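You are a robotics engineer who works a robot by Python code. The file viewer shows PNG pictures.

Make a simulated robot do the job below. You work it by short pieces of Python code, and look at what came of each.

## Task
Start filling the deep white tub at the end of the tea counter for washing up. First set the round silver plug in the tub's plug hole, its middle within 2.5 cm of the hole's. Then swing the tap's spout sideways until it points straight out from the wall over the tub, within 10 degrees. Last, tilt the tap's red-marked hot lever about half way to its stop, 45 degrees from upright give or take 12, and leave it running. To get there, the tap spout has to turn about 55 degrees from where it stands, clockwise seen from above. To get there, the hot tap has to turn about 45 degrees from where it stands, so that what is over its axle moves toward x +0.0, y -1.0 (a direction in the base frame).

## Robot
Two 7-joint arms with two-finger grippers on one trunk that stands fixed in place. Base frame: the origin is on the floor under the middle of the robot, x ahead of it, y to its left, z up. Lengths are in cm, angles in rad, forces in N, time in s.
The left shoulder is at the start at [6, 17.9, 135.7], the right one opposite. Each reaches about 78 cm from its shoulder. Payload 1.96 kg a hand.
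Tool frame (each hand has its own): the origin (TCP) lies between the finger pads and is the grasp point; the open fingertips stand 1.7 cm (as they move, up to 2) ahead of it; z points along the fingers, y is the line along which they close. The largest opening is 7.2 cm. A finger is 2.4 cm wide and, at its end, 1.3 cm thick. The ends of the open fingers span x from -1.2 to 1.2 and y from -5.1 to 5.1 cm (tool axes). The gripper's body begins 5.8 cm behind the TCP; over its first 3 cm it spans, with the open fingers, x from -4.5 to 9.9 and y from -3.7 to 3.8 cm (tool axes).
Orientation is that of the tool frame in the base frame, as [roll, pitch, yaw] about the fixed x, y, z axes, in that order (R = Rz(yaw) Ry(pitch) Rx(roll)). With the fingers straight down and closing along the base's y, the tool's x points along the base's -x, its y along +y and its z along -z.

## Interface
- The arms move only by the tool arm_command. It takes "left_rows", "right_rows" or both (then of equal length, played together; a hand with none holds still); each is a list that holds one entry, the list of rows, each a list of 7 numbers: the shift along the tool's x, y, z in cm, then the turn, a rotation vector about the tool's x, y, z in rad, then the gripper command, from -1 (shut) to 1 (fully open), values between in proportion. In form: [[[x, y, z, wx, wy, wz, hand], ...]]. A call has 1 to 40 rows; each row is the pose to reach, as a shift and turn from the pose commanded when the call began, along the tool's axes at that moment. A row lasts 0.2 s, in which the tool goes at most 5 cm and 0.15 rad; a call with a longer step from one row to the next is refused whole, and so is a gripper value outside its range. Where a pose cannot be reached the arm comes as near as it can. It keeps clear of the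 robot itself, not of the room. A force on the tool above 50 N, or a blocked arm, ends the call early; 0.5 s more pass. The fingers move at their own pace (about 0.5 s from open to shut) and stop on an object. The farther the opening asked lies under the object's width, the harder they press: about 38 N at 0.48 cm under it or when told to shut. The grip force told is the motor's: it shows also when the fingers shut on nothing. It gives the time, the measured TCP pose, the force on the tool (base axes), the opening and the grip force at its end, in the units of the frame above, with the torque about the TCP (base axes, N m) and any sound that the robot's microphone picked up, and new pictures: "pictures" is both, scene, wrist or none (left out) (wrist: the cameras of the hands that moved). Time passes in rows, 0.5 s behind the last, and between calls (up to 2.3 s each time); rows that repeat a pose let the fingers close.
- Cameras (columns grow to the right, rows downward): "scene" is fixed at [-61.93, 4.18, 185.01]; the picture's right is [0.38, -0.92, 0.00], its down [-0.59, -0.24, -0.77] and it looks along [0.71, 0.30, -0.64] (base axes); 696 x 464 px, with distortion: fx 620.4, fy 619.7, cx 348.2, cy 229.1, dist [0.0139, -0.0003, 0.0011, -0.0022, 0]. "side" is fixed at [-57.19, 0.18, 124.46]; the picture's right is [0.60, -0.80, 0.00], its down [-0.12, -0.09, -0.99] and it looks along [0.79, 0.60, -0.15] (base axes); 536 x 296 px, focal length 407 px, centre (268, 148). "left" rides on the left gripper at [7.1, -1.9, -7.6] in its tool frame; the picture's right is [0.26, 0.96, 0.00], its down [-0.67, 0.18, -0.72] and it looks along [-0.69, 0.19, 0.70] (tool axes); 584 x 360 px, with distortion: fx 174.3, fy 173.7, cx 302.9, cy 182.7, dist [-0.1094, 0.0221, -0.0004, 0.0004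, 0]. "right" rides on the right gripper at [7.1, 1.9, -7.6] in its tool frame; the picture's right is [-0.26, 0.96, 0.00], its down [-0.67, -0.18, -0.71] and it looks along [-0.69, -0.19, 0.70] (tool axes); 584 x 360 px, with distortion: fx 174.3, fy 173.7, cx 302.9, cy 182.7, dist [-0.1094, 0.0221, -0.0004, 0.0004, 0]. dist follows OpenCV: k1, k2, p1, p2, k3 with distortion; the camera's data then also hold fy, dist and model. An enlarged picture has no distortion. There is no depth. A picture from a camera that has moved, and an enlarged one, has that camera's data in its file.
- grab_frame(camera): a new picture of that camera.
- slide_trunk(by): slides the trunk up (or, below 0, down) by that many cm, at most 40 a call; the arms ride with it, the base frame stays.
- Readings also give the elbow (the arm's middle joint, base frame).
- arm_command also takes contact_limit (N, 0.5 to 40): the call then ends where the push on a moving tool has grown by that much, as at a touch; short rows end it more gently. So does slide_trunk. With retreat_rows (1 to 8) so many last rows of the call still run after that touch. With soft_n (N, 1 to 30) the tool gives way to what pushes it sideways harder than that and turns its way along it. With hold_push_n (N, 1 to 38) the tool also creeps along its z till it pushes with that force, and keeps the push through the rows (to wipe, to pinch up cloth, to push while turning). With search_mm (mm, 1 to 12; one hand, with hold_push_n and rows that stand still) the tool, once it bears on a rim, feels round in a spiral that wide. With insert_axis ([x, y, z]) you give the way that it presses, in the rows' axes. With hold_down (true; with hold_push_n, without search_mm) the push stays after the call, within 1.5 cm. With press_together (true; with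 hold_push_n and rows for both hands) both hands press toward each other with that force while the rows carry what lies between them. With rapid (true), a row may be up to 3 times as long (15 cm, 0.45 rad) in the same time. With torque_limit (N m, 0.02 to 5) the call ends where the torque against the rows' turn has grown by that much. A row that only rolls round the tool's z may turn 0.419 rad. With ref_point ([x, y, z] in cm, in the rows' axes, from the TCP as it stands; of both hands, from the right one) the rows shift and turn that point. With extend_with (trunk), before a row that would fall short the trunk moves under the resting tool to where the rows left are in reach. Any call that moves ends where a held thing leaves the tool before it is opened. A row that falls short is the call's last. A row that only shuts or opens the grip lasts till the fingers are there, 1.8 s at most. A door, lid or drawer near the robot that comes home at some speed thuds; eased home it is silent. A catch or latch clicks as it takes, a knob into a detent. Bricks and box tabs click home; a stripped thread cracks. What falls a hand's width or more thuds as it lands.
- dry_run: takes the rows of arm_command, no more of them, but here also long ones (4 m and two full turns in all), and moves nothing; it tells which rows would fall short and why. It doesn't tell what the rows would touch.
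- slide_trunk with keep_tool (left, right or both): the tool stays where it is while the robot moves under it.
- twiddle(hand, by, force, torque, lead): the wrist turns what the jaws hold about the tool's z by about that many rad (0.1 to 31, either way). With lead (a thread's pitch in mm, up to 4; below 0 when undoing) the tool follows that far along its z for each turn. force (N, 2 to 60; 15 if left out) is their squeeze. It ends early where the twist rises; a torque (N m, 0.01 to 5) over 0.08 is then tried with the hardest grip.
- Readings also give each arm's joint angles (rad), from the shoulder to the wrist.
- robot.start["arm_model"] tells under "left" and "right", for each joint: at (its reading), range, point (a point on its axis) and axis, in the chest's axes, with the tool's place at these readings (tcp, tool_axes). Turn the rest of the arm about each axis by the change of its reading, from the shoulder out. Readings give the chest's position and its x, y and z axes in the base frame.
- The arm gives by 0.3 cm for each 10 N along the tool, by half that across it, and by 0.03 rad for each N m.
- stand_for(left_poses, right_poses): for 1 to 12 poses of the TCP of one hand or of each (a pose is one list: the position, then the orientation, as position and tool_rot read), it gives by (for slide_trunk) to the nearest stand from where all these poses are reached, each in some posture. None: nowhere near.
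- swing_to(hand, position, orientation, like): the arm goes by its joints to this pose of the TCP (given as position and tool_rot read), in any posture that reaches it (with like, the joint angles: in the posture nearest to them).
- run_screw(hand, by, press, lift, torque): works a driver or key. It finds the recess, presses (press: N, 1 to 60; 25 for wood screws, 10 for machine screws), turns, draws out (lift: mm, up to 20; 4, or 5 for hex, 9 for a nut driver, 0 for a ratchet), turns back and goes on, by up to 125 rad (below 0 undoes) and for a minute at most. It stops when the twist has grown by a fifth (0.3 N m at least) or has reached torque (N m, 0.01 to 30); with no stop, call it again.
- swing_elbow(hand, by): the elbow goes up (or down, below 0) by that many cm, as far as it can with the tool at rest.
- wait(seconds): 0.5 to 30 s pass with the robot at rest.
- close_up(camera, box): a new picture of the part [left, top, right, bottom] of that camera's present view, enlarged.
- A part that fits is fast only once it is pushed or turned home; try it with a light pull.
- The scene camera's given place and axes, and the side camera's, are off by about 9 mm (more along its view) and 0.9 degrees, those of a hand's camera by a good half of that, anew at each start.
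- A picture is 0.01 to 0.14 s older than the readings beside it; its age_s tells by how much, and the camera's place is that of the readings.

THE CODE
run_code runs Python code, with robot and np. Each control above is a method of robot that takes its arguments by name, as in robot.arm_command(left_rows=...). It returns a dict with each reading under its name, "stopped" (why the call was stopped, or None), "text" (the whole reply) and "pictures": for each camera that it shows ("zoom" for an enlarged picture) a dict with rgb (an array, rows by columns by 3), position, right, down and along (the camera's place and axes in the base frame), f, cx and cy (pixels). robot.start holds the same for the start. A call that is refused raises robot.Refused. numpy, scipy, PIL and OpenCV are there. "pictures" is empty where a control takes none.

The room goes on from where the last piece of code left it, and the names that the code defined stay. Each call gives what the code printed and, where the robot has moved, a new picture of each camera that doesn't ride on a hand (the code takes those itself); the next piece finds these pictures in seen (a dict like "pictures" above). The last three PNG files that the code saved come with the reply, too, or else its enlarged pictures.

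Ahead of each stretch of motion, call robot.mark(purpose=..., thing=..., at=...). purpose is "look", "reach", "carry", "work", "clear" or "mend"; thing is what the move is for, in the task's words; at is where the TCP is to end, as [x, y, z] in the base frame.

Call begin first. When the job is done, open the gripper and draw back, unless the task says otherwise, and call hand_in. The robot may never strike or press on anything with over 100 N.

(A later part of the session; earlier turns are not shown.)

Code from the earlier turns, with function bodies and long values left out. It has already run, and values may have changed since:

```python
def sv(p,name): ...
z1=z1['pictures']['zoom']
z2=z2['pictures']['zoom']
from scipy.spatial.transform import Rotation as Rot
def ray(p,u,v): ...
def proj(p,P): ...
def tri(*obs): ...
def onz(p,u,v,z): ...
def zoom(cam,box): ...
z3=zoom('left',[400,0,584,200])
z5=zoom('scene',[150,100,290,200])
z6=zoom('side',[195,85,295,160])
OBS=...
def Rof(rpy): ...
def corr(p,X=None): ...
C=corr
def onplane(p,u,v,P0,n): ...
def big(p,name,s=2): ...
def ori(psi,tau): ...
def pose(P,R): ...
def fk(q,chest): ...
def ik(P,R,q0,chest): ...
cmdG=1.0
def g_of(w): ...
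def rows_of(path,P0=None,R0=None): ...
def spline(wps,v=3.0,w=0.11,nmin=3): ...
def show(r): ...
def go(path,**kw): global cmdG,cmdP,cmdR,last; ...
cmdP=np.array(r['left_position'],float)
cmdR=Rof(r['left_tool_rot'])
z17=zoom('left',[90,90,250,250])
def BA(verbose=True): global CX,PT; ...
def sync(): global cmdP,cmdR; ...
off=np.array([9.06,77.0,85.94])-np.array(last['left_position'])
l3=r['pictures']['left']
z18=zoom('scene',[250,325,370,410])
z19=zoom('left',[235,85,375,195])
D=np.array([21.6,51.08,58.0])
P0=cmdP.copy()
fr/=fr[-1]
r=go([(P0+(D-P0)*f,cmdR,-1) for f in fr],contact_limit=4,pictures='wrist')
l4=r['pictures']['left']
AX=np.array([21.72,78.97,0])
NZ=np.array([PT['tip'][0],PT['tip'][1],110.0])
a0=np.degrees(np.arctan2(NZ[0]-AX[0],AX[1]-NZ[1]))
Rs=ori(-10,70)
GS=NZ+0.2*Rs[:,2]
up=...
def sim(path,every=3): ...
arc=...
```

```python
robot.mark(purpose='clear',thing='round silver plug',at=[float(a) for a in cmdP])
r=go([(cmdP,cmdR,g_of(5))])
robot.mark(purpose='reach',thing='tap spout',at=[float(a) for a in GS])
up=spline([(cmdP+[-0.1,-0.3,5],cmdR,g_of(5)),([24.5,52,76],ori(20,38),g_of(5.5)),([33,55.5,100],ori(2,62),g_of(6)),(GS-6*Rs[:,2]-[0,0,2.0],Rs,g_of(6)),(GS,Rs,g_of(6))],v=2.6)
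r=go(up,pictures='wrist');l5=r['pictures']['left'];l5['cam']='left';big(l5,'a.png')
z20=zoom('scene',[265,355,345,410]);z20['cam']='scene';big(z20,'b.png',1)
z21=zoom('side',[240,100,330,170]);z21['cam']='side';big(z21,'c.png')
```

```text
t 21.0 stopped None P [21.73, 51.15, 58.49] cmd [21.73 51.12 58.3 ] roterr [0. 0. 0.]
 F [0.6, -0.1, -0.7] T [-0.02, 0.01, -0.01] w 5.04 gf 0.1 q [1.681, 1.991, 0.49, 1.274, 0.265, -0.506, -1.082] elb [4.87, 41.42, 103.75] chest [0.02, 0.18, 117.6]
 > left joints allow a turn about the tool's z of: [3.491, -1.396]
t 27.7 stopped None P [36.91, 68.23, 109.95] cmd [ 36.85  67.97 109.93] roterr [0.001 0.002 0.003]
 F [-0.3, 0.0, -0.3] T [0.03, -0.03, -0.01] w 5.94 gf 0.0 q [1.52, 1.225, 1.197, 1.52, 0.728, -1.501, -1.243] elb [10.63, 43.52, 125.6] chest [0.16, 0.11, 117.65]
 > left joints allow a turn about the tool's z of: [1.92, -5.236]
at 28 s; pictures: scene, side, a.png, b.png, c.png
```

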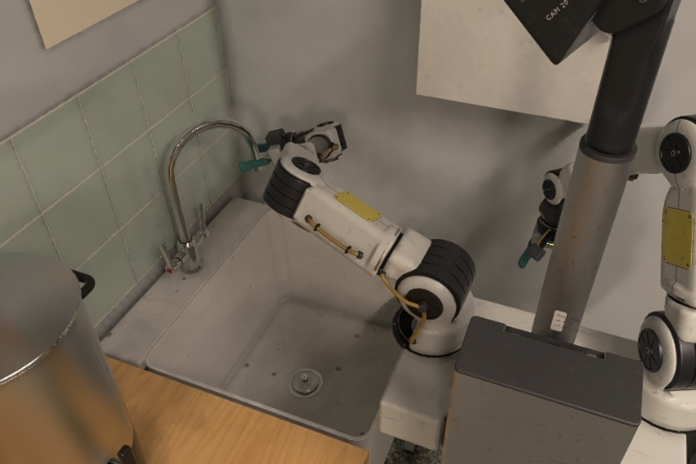

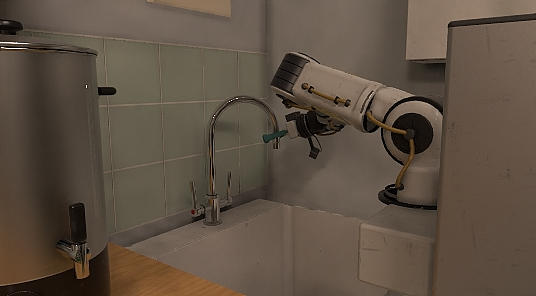

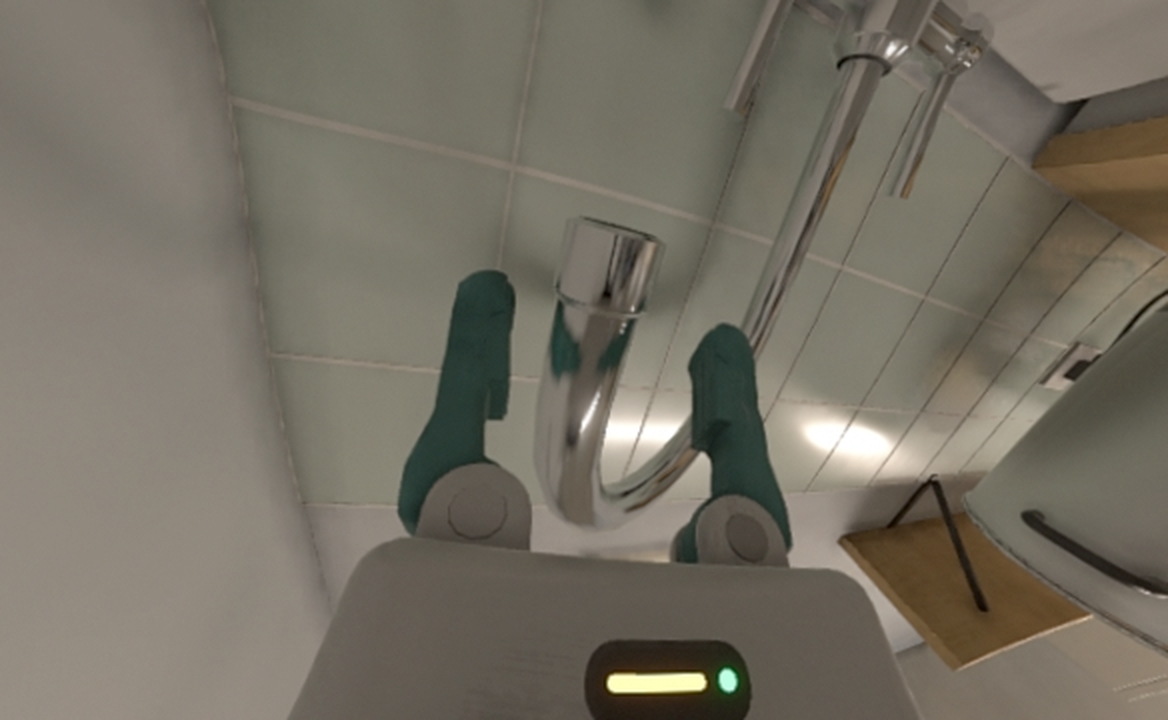

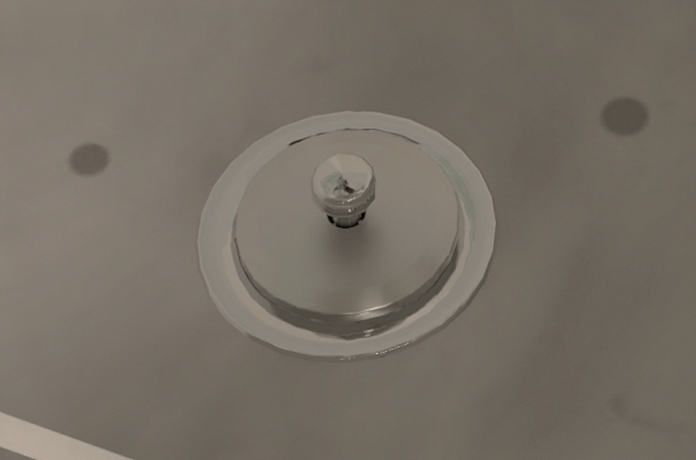

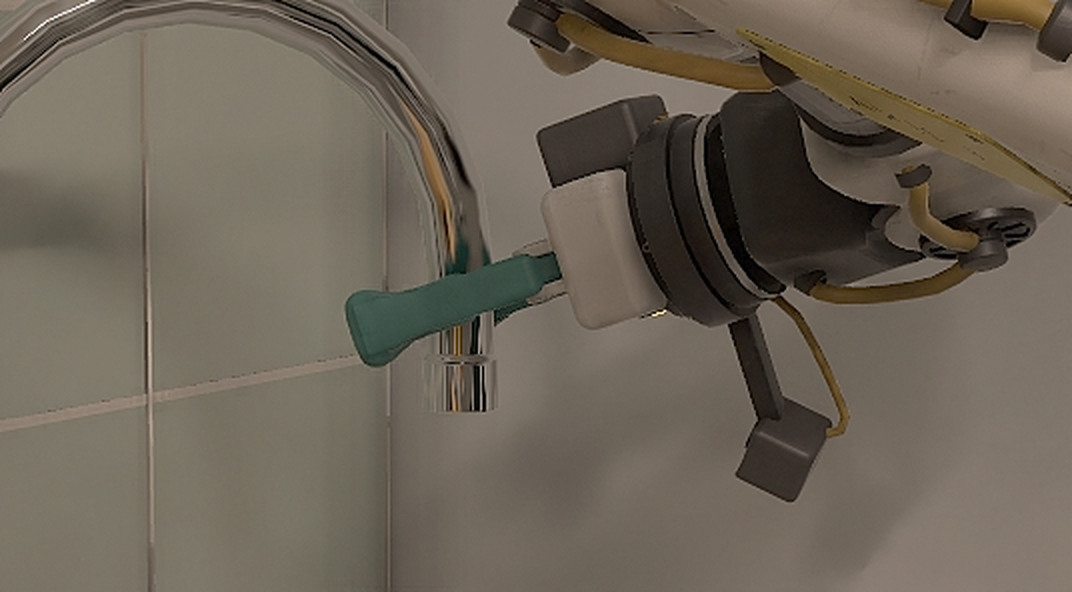

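```python
z22=zoom('left',[240,95,370,200]);z22['cam']='left';big(z22,'a.png')
z23=zoom('left',[350,0,510,120]);z23['cam']='left';big(z23,'b.png')
for z in (106.3,108.1,110): print(z,2*proj(C(z22),[36.88,67.78,z]))
print('tcp',2*proj(C(z22),last['left_position']))
for k in ('hot','cold'): print(k,2*proj(C(z23),PT[k]))
print(2*proj(C(z23),[21.75,78.95,94]),2*proj(C(z23),[21.75,78.95,101]))
```

```text
106.3 [689.91563066 188.16734196]
108.1 [624.43290035 416.8384896 ]
110 [565.75581653 621.74375291]
tcp [551.59651609 592.69764676]
hot [663.88925653 591.36989614]
cold [211.73043242 385.34821253]
[603.49324498 208.82506918] [433.0407614  572.30872743]
at 28 s; pictures: a.png, b.png
```

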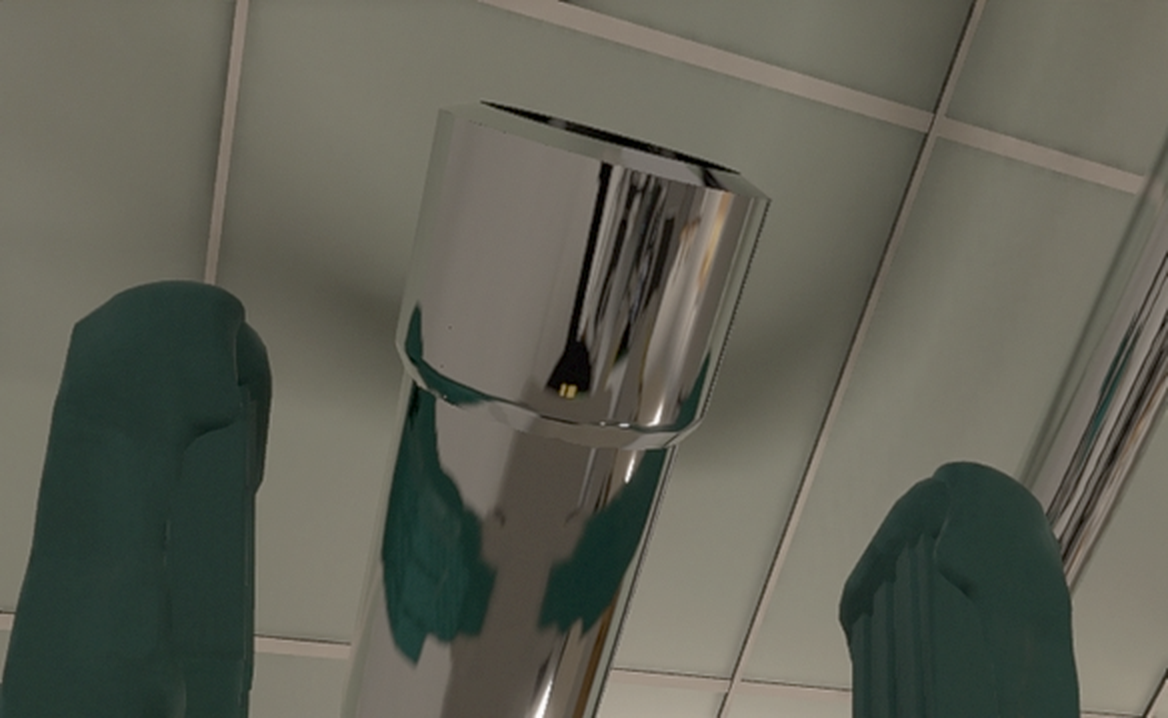

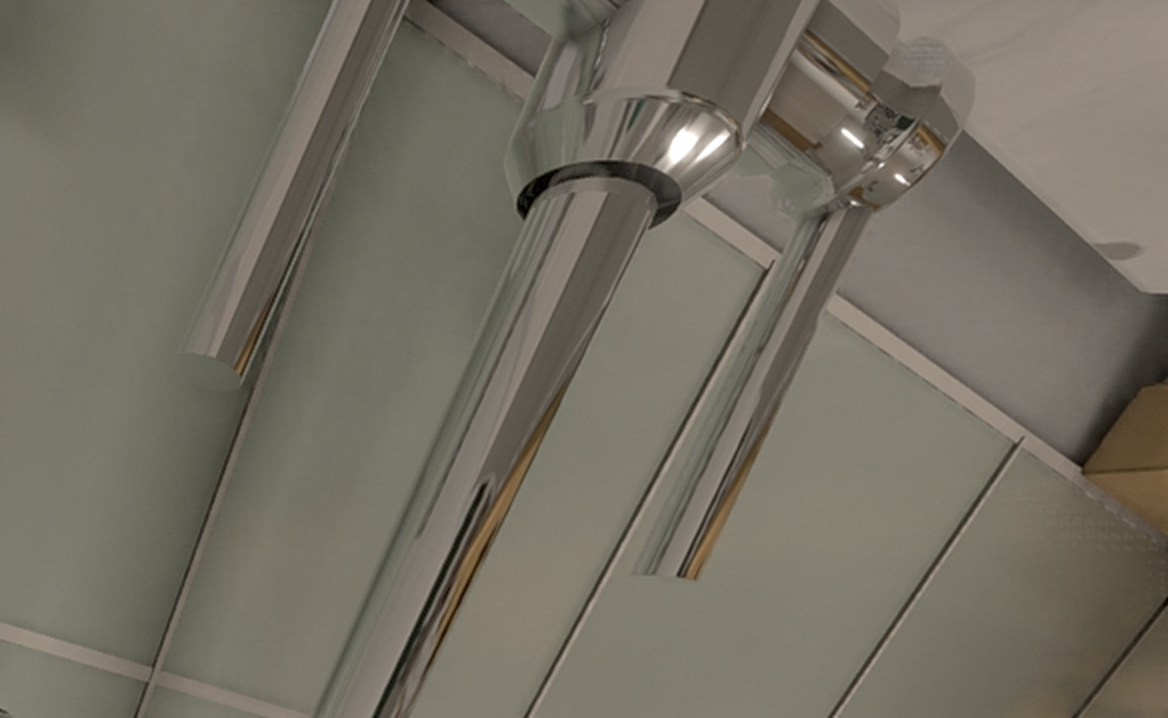

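```python
OBS['tip']=[(z5,512,319),(z6,391,250),(z3,156,268),(z22,303,77),(z21,231,204)]
OBS['hot'].append((z23,333,288));OBS['cold'].append((z23,105.5,186))
OBS['collar']=[(z1,334,160),(z2,290,115),(z17,341,221),(z3,274,131),(z23,299,105)]
BA(False)
for k in ['tip','hot','cold','collar','red','drain']: print(k,PT[k].round(2),[tuple((proj(corr(p),PT[k])-[u,v]).round(1).tolist()) for p,u,v in OBS[k]])
print(CX.round(3))
Pn=np.array(last['left_position']);Rn=Rof(last['left_tool_rot'])
NZ=onplane(C(z22),(352+622)/4,(630+690)/4,PT['tip'],[0,1,0]);print(NZ,Rn.T@(NZ-Pn))
print(Rn.T@(np.r_[PT['tip'][:2],110]-Pn))
```

```text
tip [ 37.35  68.1  106.13] [(1.2, -1.4), (0.1, 0.1), (0.9, 3.2), (10.0, -3.9), (-0.2, 0.6)]
hot [14.34 79.04 99.27] [(-1.0, 1.4), (-0.7, 1.2), (-2.1, 0.1), (-0.3, 2.6)]
cold [29.34 79.09 99.28] [(-0.1, 0.9), (0.0, -1.1), (0.4, 0.5), (-0.2, -1.1), (-0.2, 0.6)]
collar [21.93 79.02 94.06] [(0.1, 2.4), (2.1, -2.0), (-0.9, -0.7), (4.6, 0.2), (-0.8, -1.6)]
red [14.55 79.02 90.8 ] [(0.8, 0.7), (0.7, 0.7), (1.9, 1.3)]
drain [21.82 51.79 55.18] [(-1.0, -1.0), (-0.2, -0.5), (-0.9, -1.5)]
[ 0.255  0.147 -0.264 -0.002 -0.004  0.012 -0.171 -0.041  0.166 -0.004
  0.006  0.003  0.107 -0.251  0.426  0.003 -0.004 -0.004]
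[ 37.40821136  68.09578688 110.55612306] [-0.49557418 -0.46582121 -0.41355739]
[ 0.02394157 -0.41109119 -0.21463195]
at 28 s; pictures: none, as the robot has not moved
```

```python
sync()
AX=np.array([21.87,79.05,0]);GS=cmdP+cmdR@[0,-0.45,0];Rs=cmdR.copy()
Rz=lambda a:Rot.from_euler('z',a,degrees=True).as_matrix()
robot.mark(purpose='reach',thing='tap spout',at=[float(a) for a in GS])
r=go([(GS,Rs,g_of(4)),(GS,Rs,g_of(1.9))])
if np.linalg.norm(r['left_ft_force'])<10 and r['left_finger_force']>3:
    robot.mark(purpose='work',thing='tap spout',at=[float(a) for a in AX+Rz(-55)@(GS-AX)])
    t=np.arange(1,25)/24;u=0.5*t+0.5*(3*t*t-2*t**3)
    r=go([(AX+Rz(-55*a)@(GS-AX),Rz(-55*a)@Rs,cmdG) for a in u],contact_limit=25,pictures='wrist')
    l6=r['pictures']['left'];l6['cam']='left';big(l6,'a.png')
```

```text
t 29.4 stopped None P [37.25, 68.01, 109.92] cmd [ 37.35  68.31 109.95] roterr [ 0.001 -0.005 -0.009]
 F [0.8, 1.0, -1.0] T [-0.02, 0.02, 0.01] w 1.91 gf 0.2 q [1.511, 1.227, 1.196, 1.515, 0.726, -1.496, -1.237] elb [10.79, 43.33, 125.46] chest [0.18, 0.11, 117.65]
 > left joints allow a turn about the tool's z of: [1.92, -5.236]
at 29 s; pictures: scene, side
```

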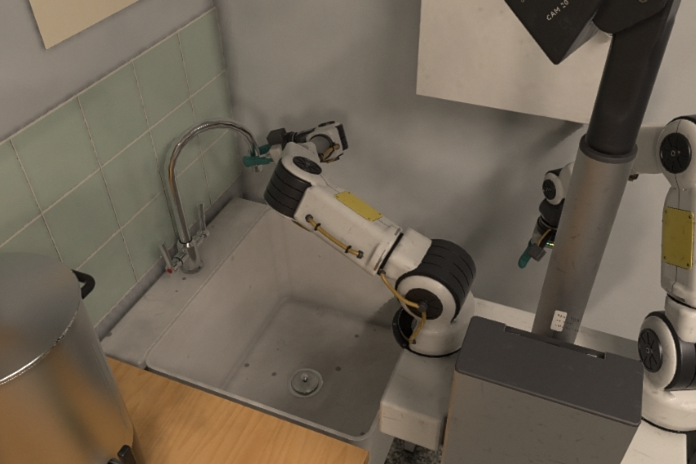

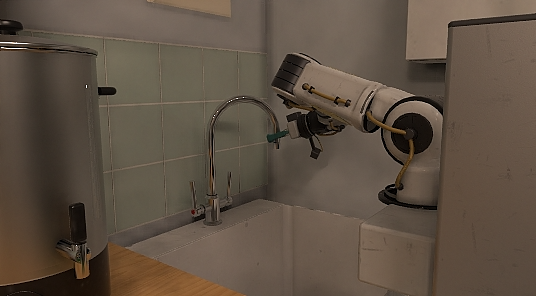

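```python
z24=zoom('left',[225,105,375,235]);z24['cam']='left';big(z24,'a.png')
```

```text
at 29 s; pictures: a.png
```

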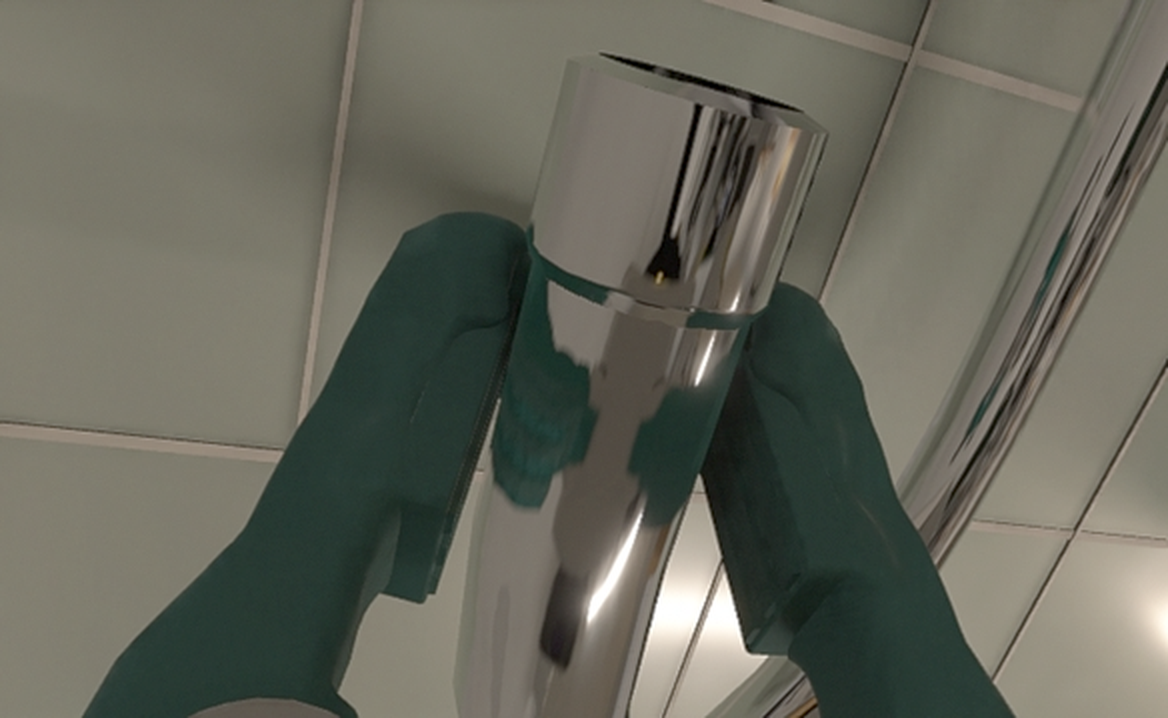

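```python
sync();GS=cmdP.copy();Rs=cmdR.copy()
r=go([(GS,Rs,g_of(1.5))])
if np.linalg.norm(r['left_ft_force'])<10:
    robot.mark(purpose='work',thing='tap spout',at=[float(a) for a in AX+Rz(-55)@(GS-AX)])
    t=np.arange(1,25)/24;u=0.5*t+0.5*(3*t*t-2*t**3)
    r=go([(AX+Rz(-55*a)@(GS-AX),Rz(-55*a)@Rs,cmdG) for a in u],contact_limit=25,pictures='wrist')
    l6=r['pictures']['left'];l6['cam']='left';big(l6,'a.png')
    z25=zoom('scene',[150,110,310,230]);z25['cam']='scene';big(z25,'b.png',1)
    z26=zoom('side',[195,85,305,170]);z26['cam']='side';big(z26,'c.png')
```

```text
t 30.2 stopped None P [37.2, 67.99, 109.96] cmd [ 37.25  68.01 109.92] roterr [-0.003  0.002  0.007]
 F [0.9, -0.5, -0.1] T [0.01, -0.06, 0.02] w 1.68 gf 10.8 q [1.51, 1.225, 1.196, 1.515, 0.731, -1.501, -1.241] elb [10.81, 43.2, 125.83] chest [0.19, 0.14, 117.65]
 > left joints allow a turn about the tool's z of: [1.92, -5.236]
t 38.0 stopped None P [21.83, 60.39, 110.09] cmd [ 21.65  60.12 109.92] roterr [-0.007  0.006  0.004]
 F [0.0, 9.5, 1.8] T [0.06, -0.04, -0.09] w 1.68 gf 10.5 q [2.264, 0.447, 0.845, 2.321, -0.88, -0.63, 0.164] elb [-0.79, 30.24, 140.97] chest [-0.03, 0.37, 117.72]
 > left joints allow a turn about the tool's z of: [3.316, -2.793]
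at 38 s; pictures: scene, side, a.png, b.png, c.png
```

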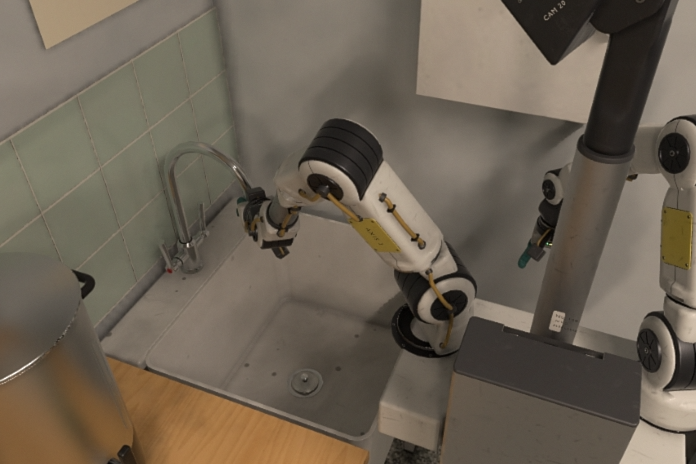

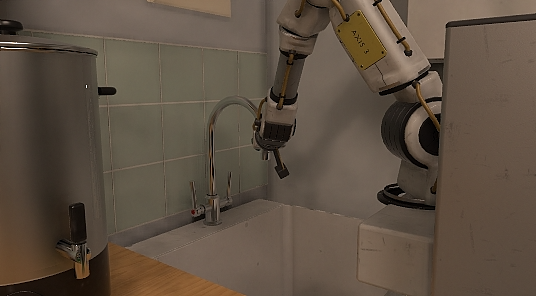

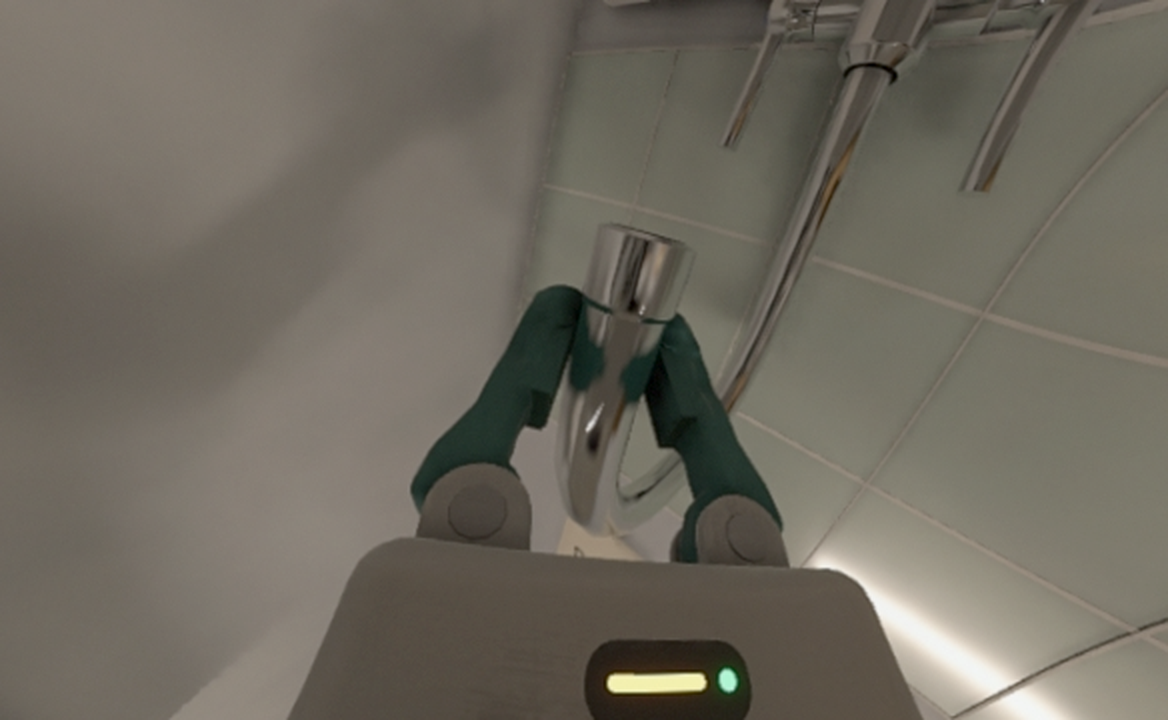

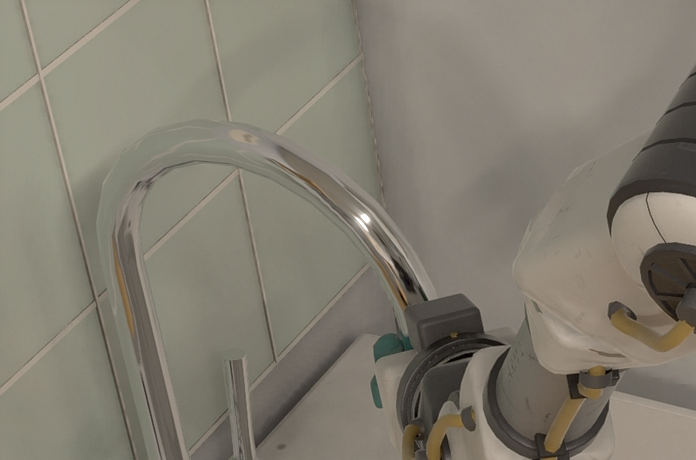

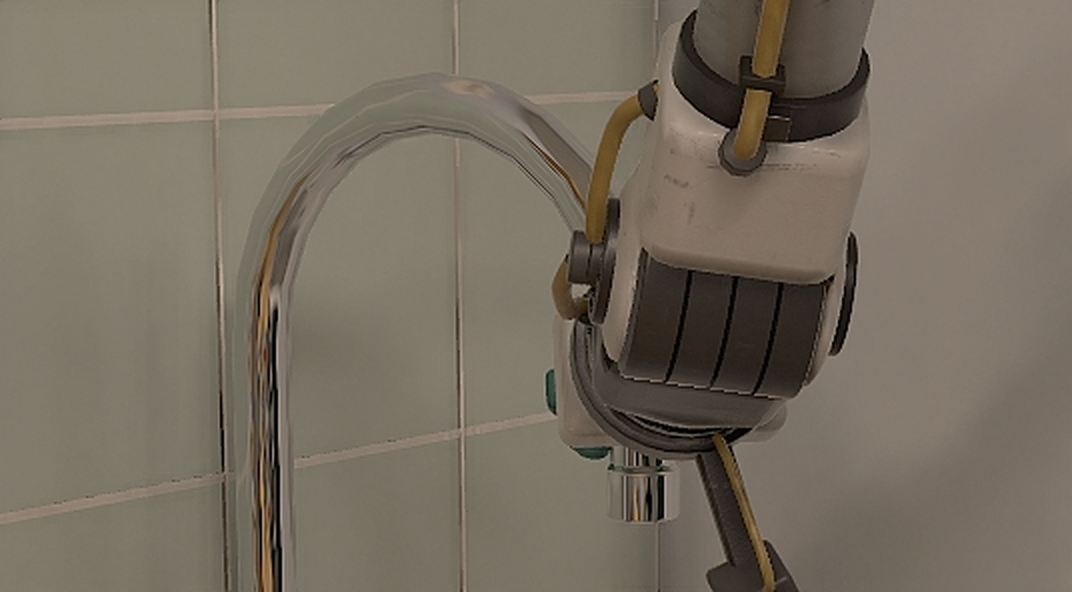

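```python
print('tip',tri((C(z26),322,259),(C(l6),324,119)))
print('hot top',tri(*[(C(p),u,v) for p,u,v in OBS['hot']],(C(l6),487,95.5)))
print('lever root',tri((C(z1),285,246),(C(z2),234,158),(C(z23),419,104)))
print('hub',tri((C(z1),288,257),(C(z2),238,170),(C(z23),449,62)))
HUB=np.array([15.35,79.05,90.85]);top=np.array([14.35,79.05,99.3]);la=(top-HUB)/np.linalg.norm(top-HUB)
Rl=Rot.from_euler('y',-6.5,degrees=True).as_matrix()@ori(10,38);GL=HUB+7.3*la
Rx=lambda a:Rot.from_euler('x',a,degrees=True).as_matrix()
def leverpath(): return spline([(cmdP-4.5*cmdR[:,2],cmdR,g_of(4.6)),([12.5,58.5,110.5],ori(32,60),g_of(4.6)),(GL-6*Rl[:,2],Rl,g_of(4.4)),(GL,Rl,g_of(4.2))],v=2.0)
lp=leverpath()
turn=[(HUB+Rx(a)@(GL-HUB),Rx(a)@Rl,-0.8) for a in np.linspace(0,45,7)[1:]]
sp=np.array([[21.9,79.05,z] for z in np.arange(94,111.3,1)]+[[21.9,79.05-9.45+9.45*np.cos(a),111.2+9.45*np.sin(a)] for a in np.linspace(0,np.pi,30)]+[[21.9,60.15,z] for z in np.arange(106.5,111.3,1)])
def clear(path):
    for i,(P,R,g) in enumerate(path):
        w=(g+1)*1.8+0.7
        S=[([0,s*w,z],1.0) for s in(1,-1) for z in (1,-1,-3)]+[([0,0,-8],4.4),([0,0,-12],4),([0,0,-18.8],5.3),([7.5,-1.9,-8],2.5)]
        print(round(min(np.linalg.norm(sp-(P+R@c),axis=1).min()-1.15-r_ for c,r_ in S),1),end=' ')
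    print()
clear(lp+turn);sim(lp+turn,4)
print(robot.dry_run(left_rows=[rows_of(lp+turn)])['text'])
```

```text
tip (array([ 21.37,  59.9 , 106.16]), [0.03, 0.03])
hot top (array([14.39, 79.06, 99.26]), [0.09, 0.1, 0.14, 0.09, 0.16])
lever root (array([15.38, 79.13, 91.78]), [0.1, 0.1, 0.03])
hub (array([15.47, 78.94, 90.67]), [0.2, 0.04, 0.22])
-0.4 0.1 1.2 2.4 2.6 3.4 4.4 4.7 4.3 4.2 4.4 5.1 5.4 5.6 5.8 5.7 5.3 4.4 3.8 3.3 2.8 2.5 2.3 4.1 4.2 4.4 4.7 5.0 5.4 
0 [ 21.2  59.3 110.4] [ 1.75  0.3   0.29  2.36 -0.91 -0.82  0.35] 0.0 [  5.  29. 143.] [  9.  47. 117.]
4 [ 17.1  57.3 111.4] [ 1.6   0.18 -0.01  2.45 -1.04 -0.88  0.48] 0.0 [  6.  26. 144.] [  5.  45. 118.]
8 [ 12.5  59.5 110. ] [ 1.59  0.13  0.01  2.41 -0.95 -0.5   0.6 ] 0.0 [  6.  25. 144.] [  5.  46. 120.]
12 [ 12.7  66.6 107.3] [ 1.53  0.36  0.04  2.06 -1.23 -0.17  1.11] 0.0 [  6.  31. 142.] [  9.  54. 120.]
16 [ 13.2  74.1 103.6] [ 1.42  0.67 -0.09  1.65 -2.17 -0.23  2.21] 0.0 [  8.  37. 137.] [ 10.  63. 118.]
20 [14.  78.  99.7] [ 1.46  0.88 -0.03  1.41 -2.4  -0.23  2.43] 0.0 [  8.  41. 132.] [ 10.  67. 114.]
24 [14.5 77.2 97.9] [ 1.86  0.98  0.53  1.61 -2.86  0.31  2.48] 0.0 [  1.  42. 130.] [ 11.  62. 109.]
28 [14.5 73.9 96. ] [ 1.25  1.04 -0.09  1.73 -2.86  0.96  3.  ] 4.52 [ 13.  42. 129.] [ 15.  56. 101.]
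every row is in reach
at 38 s; pictures: scene, side
```

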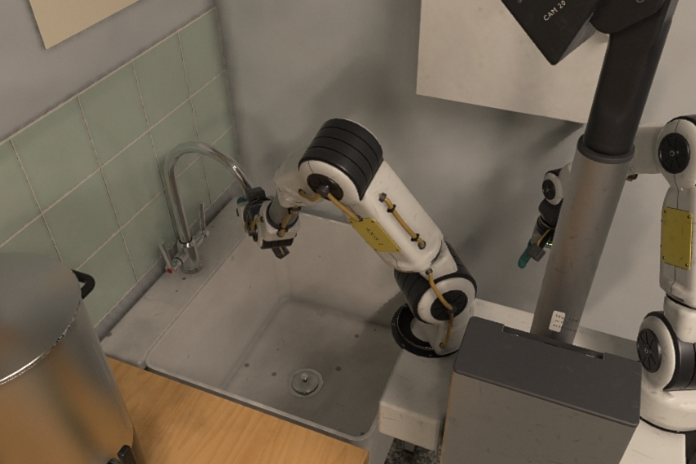

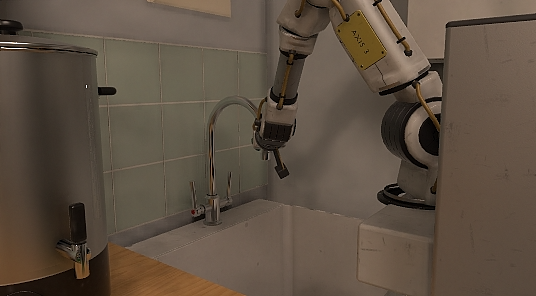

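```python
HUB=np.array([15.45,79.05,90.75]);la=(top-HUB)/np.linalg.norm(top-HUB)
Rl=Rot.from_euler('y',-6.5,degrees=True).as_matrix()@ori(8,58);GL=HUB+7.1*la
def leverpath(): return spline([(cmdP-4.5*cmdR[:,2],cmdR,g_of(4.6)),([13,58.5,109],ori(32,68),g_of(4.6)),(GL-6*Rl[:,2],Rl,g_of(4.4)),(GL,Rl,g_of(4.2))],v=2.0)
lp=leverpath()
turn=[(HUB+Rx(a)@(GL-HUB),Rx(a*0.75)@Rl,-0.8) for a in np.linspace(0,45,7)[1:]]
clear(lp+turn);sim(lp+turn,3)
P,R,_=turn[-1];print('camera corner',P+R@[9.9,-1.9,-5.8])
print(robot.dry_run(left_rows=[rows_of(lp+turn)])['text'])
```

```text
-0.4 0.1 1.3 2.4 2.6 3.3 4.1 4.1 3.7 3.6 4.1 4.7 5.0 4.9 5.2 5.8 5.0 4.1 3.4 2.8 2.5 2.3 4.0 4.1 4.3 4.6 4.9 5.3 
0 [ 21.1  59.2 110.4] [ 1.76  0.3   0.29  2.36 -0.92 -0.82  0.36] 0.0 [  5.  29. 143.] [  8.  47. 117.]
3 [ 18.5  57.2 111.5] [ 1.57  0.19  0.    2.45 -1.01 -0.9   0.45] 0.0 [  6.  27. 144.] [  6.  45. 118.]
6 [ 13.4  58.1 109.6] [ 1.66  0.23 -0.01  2.48 -0.9  -0.89  0.36] 0.0 [  5.  27. 143.] [  3.  44. 116.]
9 [ 13.   61.  107.1] [ 1.55  0.32  0.    2.42 -0.49 -0.78  0.23] 0.0 [  6.  30. 142.] [  6.  45. 115.]
12 [ 13.2  66.6 104.4] [ 1.48  0.5  -0.    2.19 -0.26 -0.64  0.2 ] 0.0 [  7.  34. 140.] [  9.  51. 113.]
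15 [ 13.4  72.4 101.8] [ 1.46  0.69  0.    1.92 -0.19 -0.51  0.23] 0.0 [  8.  38. 136.] [ 10.  57. 111.]
18 [13.9 76.4 99.5] [ 1.46  0.84  0.    1.71 -0.19 -0.44  0.25] 0.0 [  8.  40. 133.] [ 11.  61. 109.]
21 [14.5 79.  97.8] [ 1.45  0.96  0.    1.54 -0.2  -0.4   0.27] 0.0 [  9.  42. 130.] [ 11.  63. 107.]
24 [14.5 76.4 97.3] [ 1.43  1.02 -0.01  1.7  -0.06 -0.9   0.1 ] 0.0 [  9.  43. 129.] [ 11.  58. 102.]
27 [14.5 74.1 95.7] [ 1.43  1.2  -0.    1.68 -0.04 -1.35  0.03] 0.0 [ 10.  44. 124.] [11. 56. 95.]
camera corner [15.61033139 68.3896397  85.63734816]
every row is in reach
at 38 s; pictures: scene, side
```

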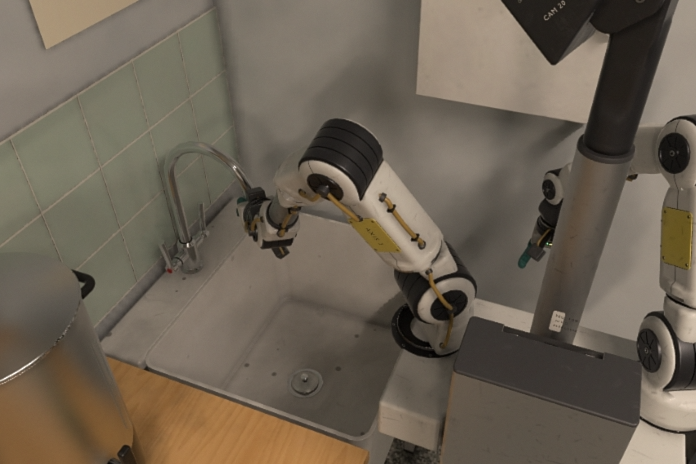

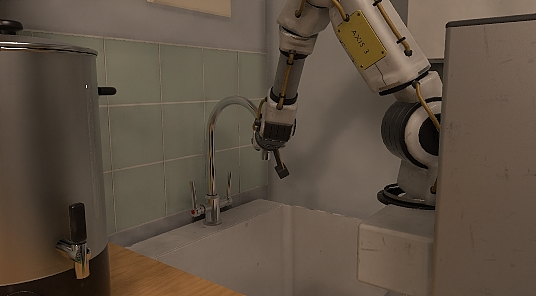

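```python
robot.mark(purpose='clear',thing='tap spout',at=[float(a) for a in cmdP])
r=go([(cmdP,cmdR,g_of(4.8))]);sync()
robot.mark(purpose='reach',thing='red-marked hot lever',at=[float(a) for a in GL])
r=go(leverpath(),pictures='wrist');l7=r['pictures']['left'];l7['cam']='left';big(l7,'a.png')
z27=zoom('left',[220,30,400,220]);z27['cam']='left';big(z27,'b.png')
z28=zoom('side',[170,130,290,240]);z28['cam']='side';big(z28,'c.png')
for P in (top,HUB,GL,last['left_position']): print(2*proj(C(z27),P))
```

```text
t 40.6 stopped None P [22.04, 60.25, 110.06] cmd [ 21.65  60.12 109.92] roterr [-0.007  0.006  0.002]
 F [0.8, 0.7, 0.1] T [0.02, 0.0, 0.01] w 4.75 gf 0.0 q [2.255, 0.457, 0.84, 2.311, -0.878, -0.623, 0.162] elb [-0.9, 30.22, 140.6] chest [0.02, 0.11, 117.59]
 > left joints allow a turn about the tool's z of: [3.316, -2.793]
t 45.4 stopped None P [14.28, 78.81, 97.89] cmd [14.54 79.05 97.79] roterr [ 0.    -0.004  0.003]
 F [-0.2, 0.4, -0.1] T [0.0, 0.0, 0.03] w 4.16 gf 0.0 q [1.611, 0.948, 0.192, 1.567, -0.091, -0.387, 0.017] elb [5.52, 41.99, 130.85] chest [0.05, 0.25, 117.68]
 > left joints allow a turn about the tool's z of: [5.411, -4.538]
[518.37526371 655.22667032]
[635.75490883 118.86339053]
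[536.04829534 574.47020525]
[548.26121137 587.6910655 ]
at 45 s; pictures: scene, side, a.png, b.png, c.png
```

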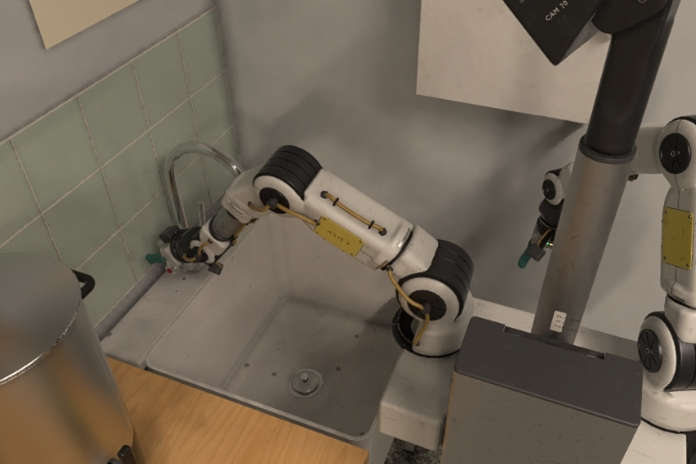

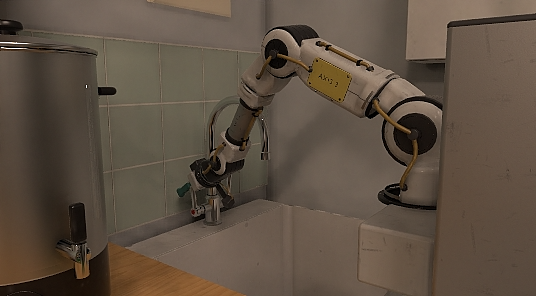

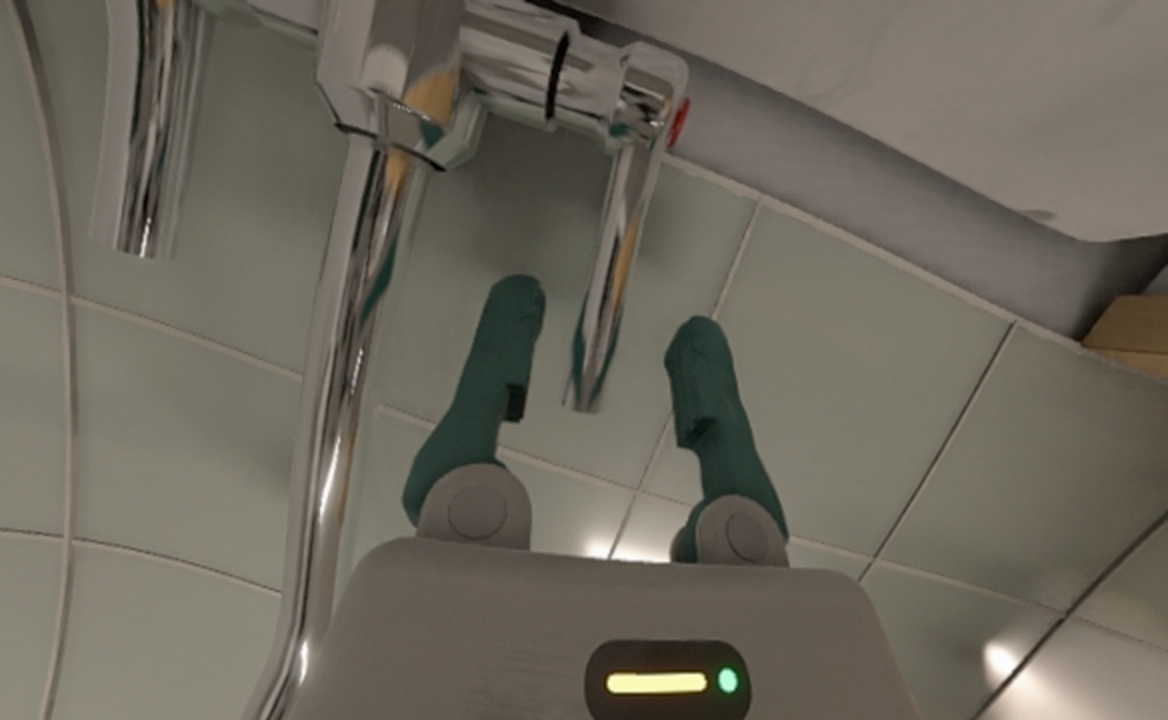

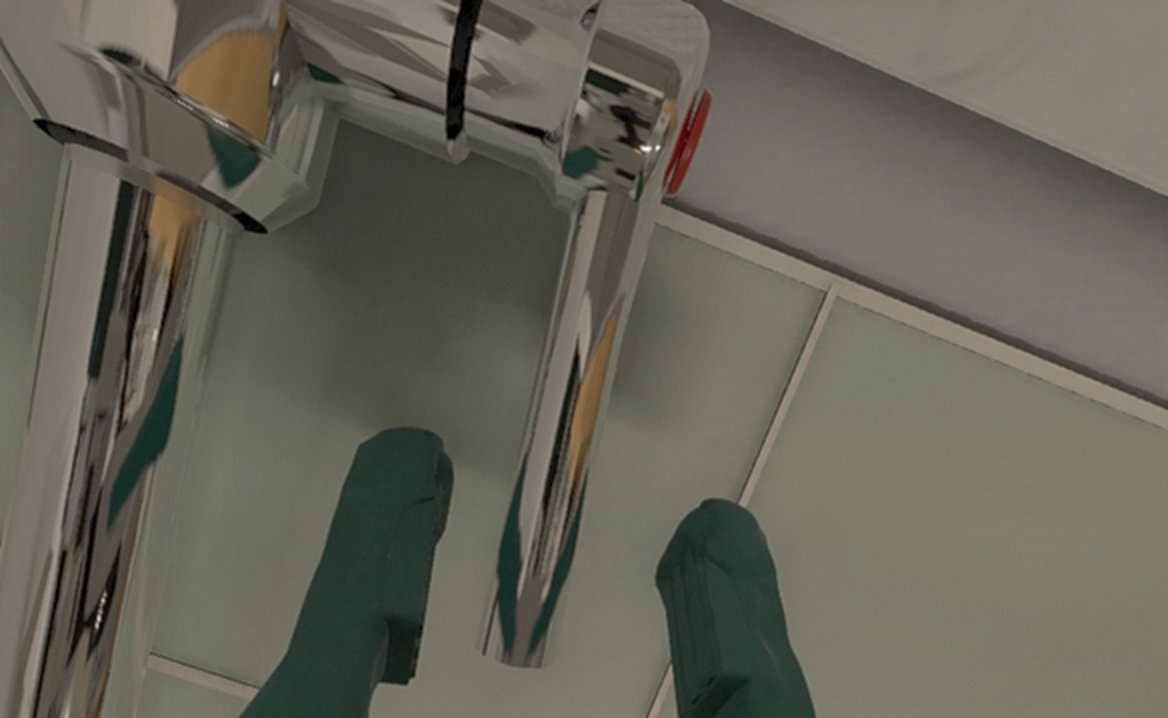

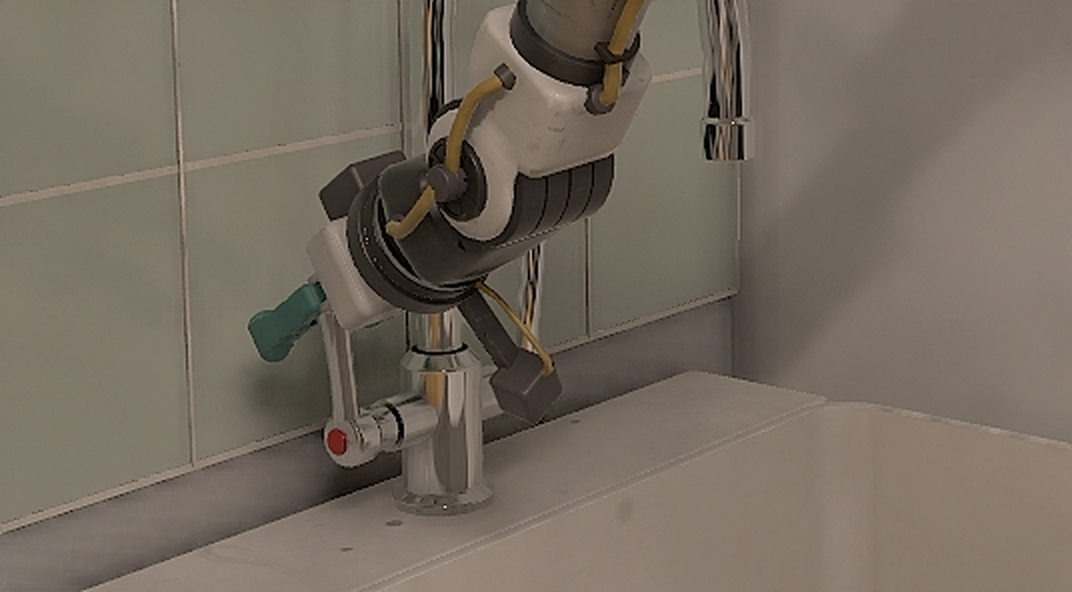

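```python
sync();GL=np.array([14.58,79.03,97.8]);Rl=cmdR.copy()
robot.mark(purpose='reach',thing='red-marked hot lever',at=[float(a) for a in GL])
r=go([(GL,Rl,g_of(2.8)),(GL,Rl,g_of(0.7))])
if np.linalg.norm(r['left_ft_force'])<10:
    CP=HUB+6.1*la;P0=np.array(r['left_position']);dP=cmdP-P0
    t=np.arange(1,15)/14;u=45.5*(0.5*t+0.5*(3*t*t-2*t**3))
    path=[(dP+HUB+Rx(a)@(CP-HUB)+Rx(0.72*a)@(P0-CP),Rx(0.72*a)@Rl,cmdG) for a in u]
    robot.mark(purpose='work',thing='red-marked hot lever',at=[float(a) for a in path[-1][0]])
    r=go(path,contact_limit=25,pictures='wrist');l8=r['pictures']['left'];l8['cam']='left';big(l8,'a.png')
    z29=zoom('scene',[130,200,250,330]);z29['cam']='scene';big(z29,'b.png')
    z30=zoom('side',[160,170,250,250]);z30['cam']='side';big(z30,'c.png')
```

```text
t 46.2 stopped None P [14.71, 79.28, 97.88] cmd [14.58 79.03 97.8 ] roterr [0.004 0.003 0.003]
 F [2.5, 0.9, -0.6] T [0.02, -0.01, -0.03] w 0.77 gf 1.9 q [1.595, 0.963, 0.185, 1.543, -0.077, -0.384, 0.012] elb [5.97, 42.09, 130.45] chest [0.22, 0.33, 117.65]
 > left joints allow a turn about the tool's z of: [5.411, -4.538]
t 49.5 stopped None P [14.51, 74.18, 96.01] cmd [14.58 74.09 95.94] roterr [ 0.007  0.003 -0.001]
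 F [0.3, 5.3, 1.9] T [0.09, 0.13, 0.02] w 1.27 gf 38.3 q [1.559, 1.183, 0.133, 1.693, -0.12, -1.323, -0.072] elb [6.89, 44.15, 124.8] chest [0.17, 0.35, 117.66]
 > left joints allow a turn about the tool's z of: [4.189, -3.665]
at 51 s; pictures: scene, side, a.png, b.png, c.png
```

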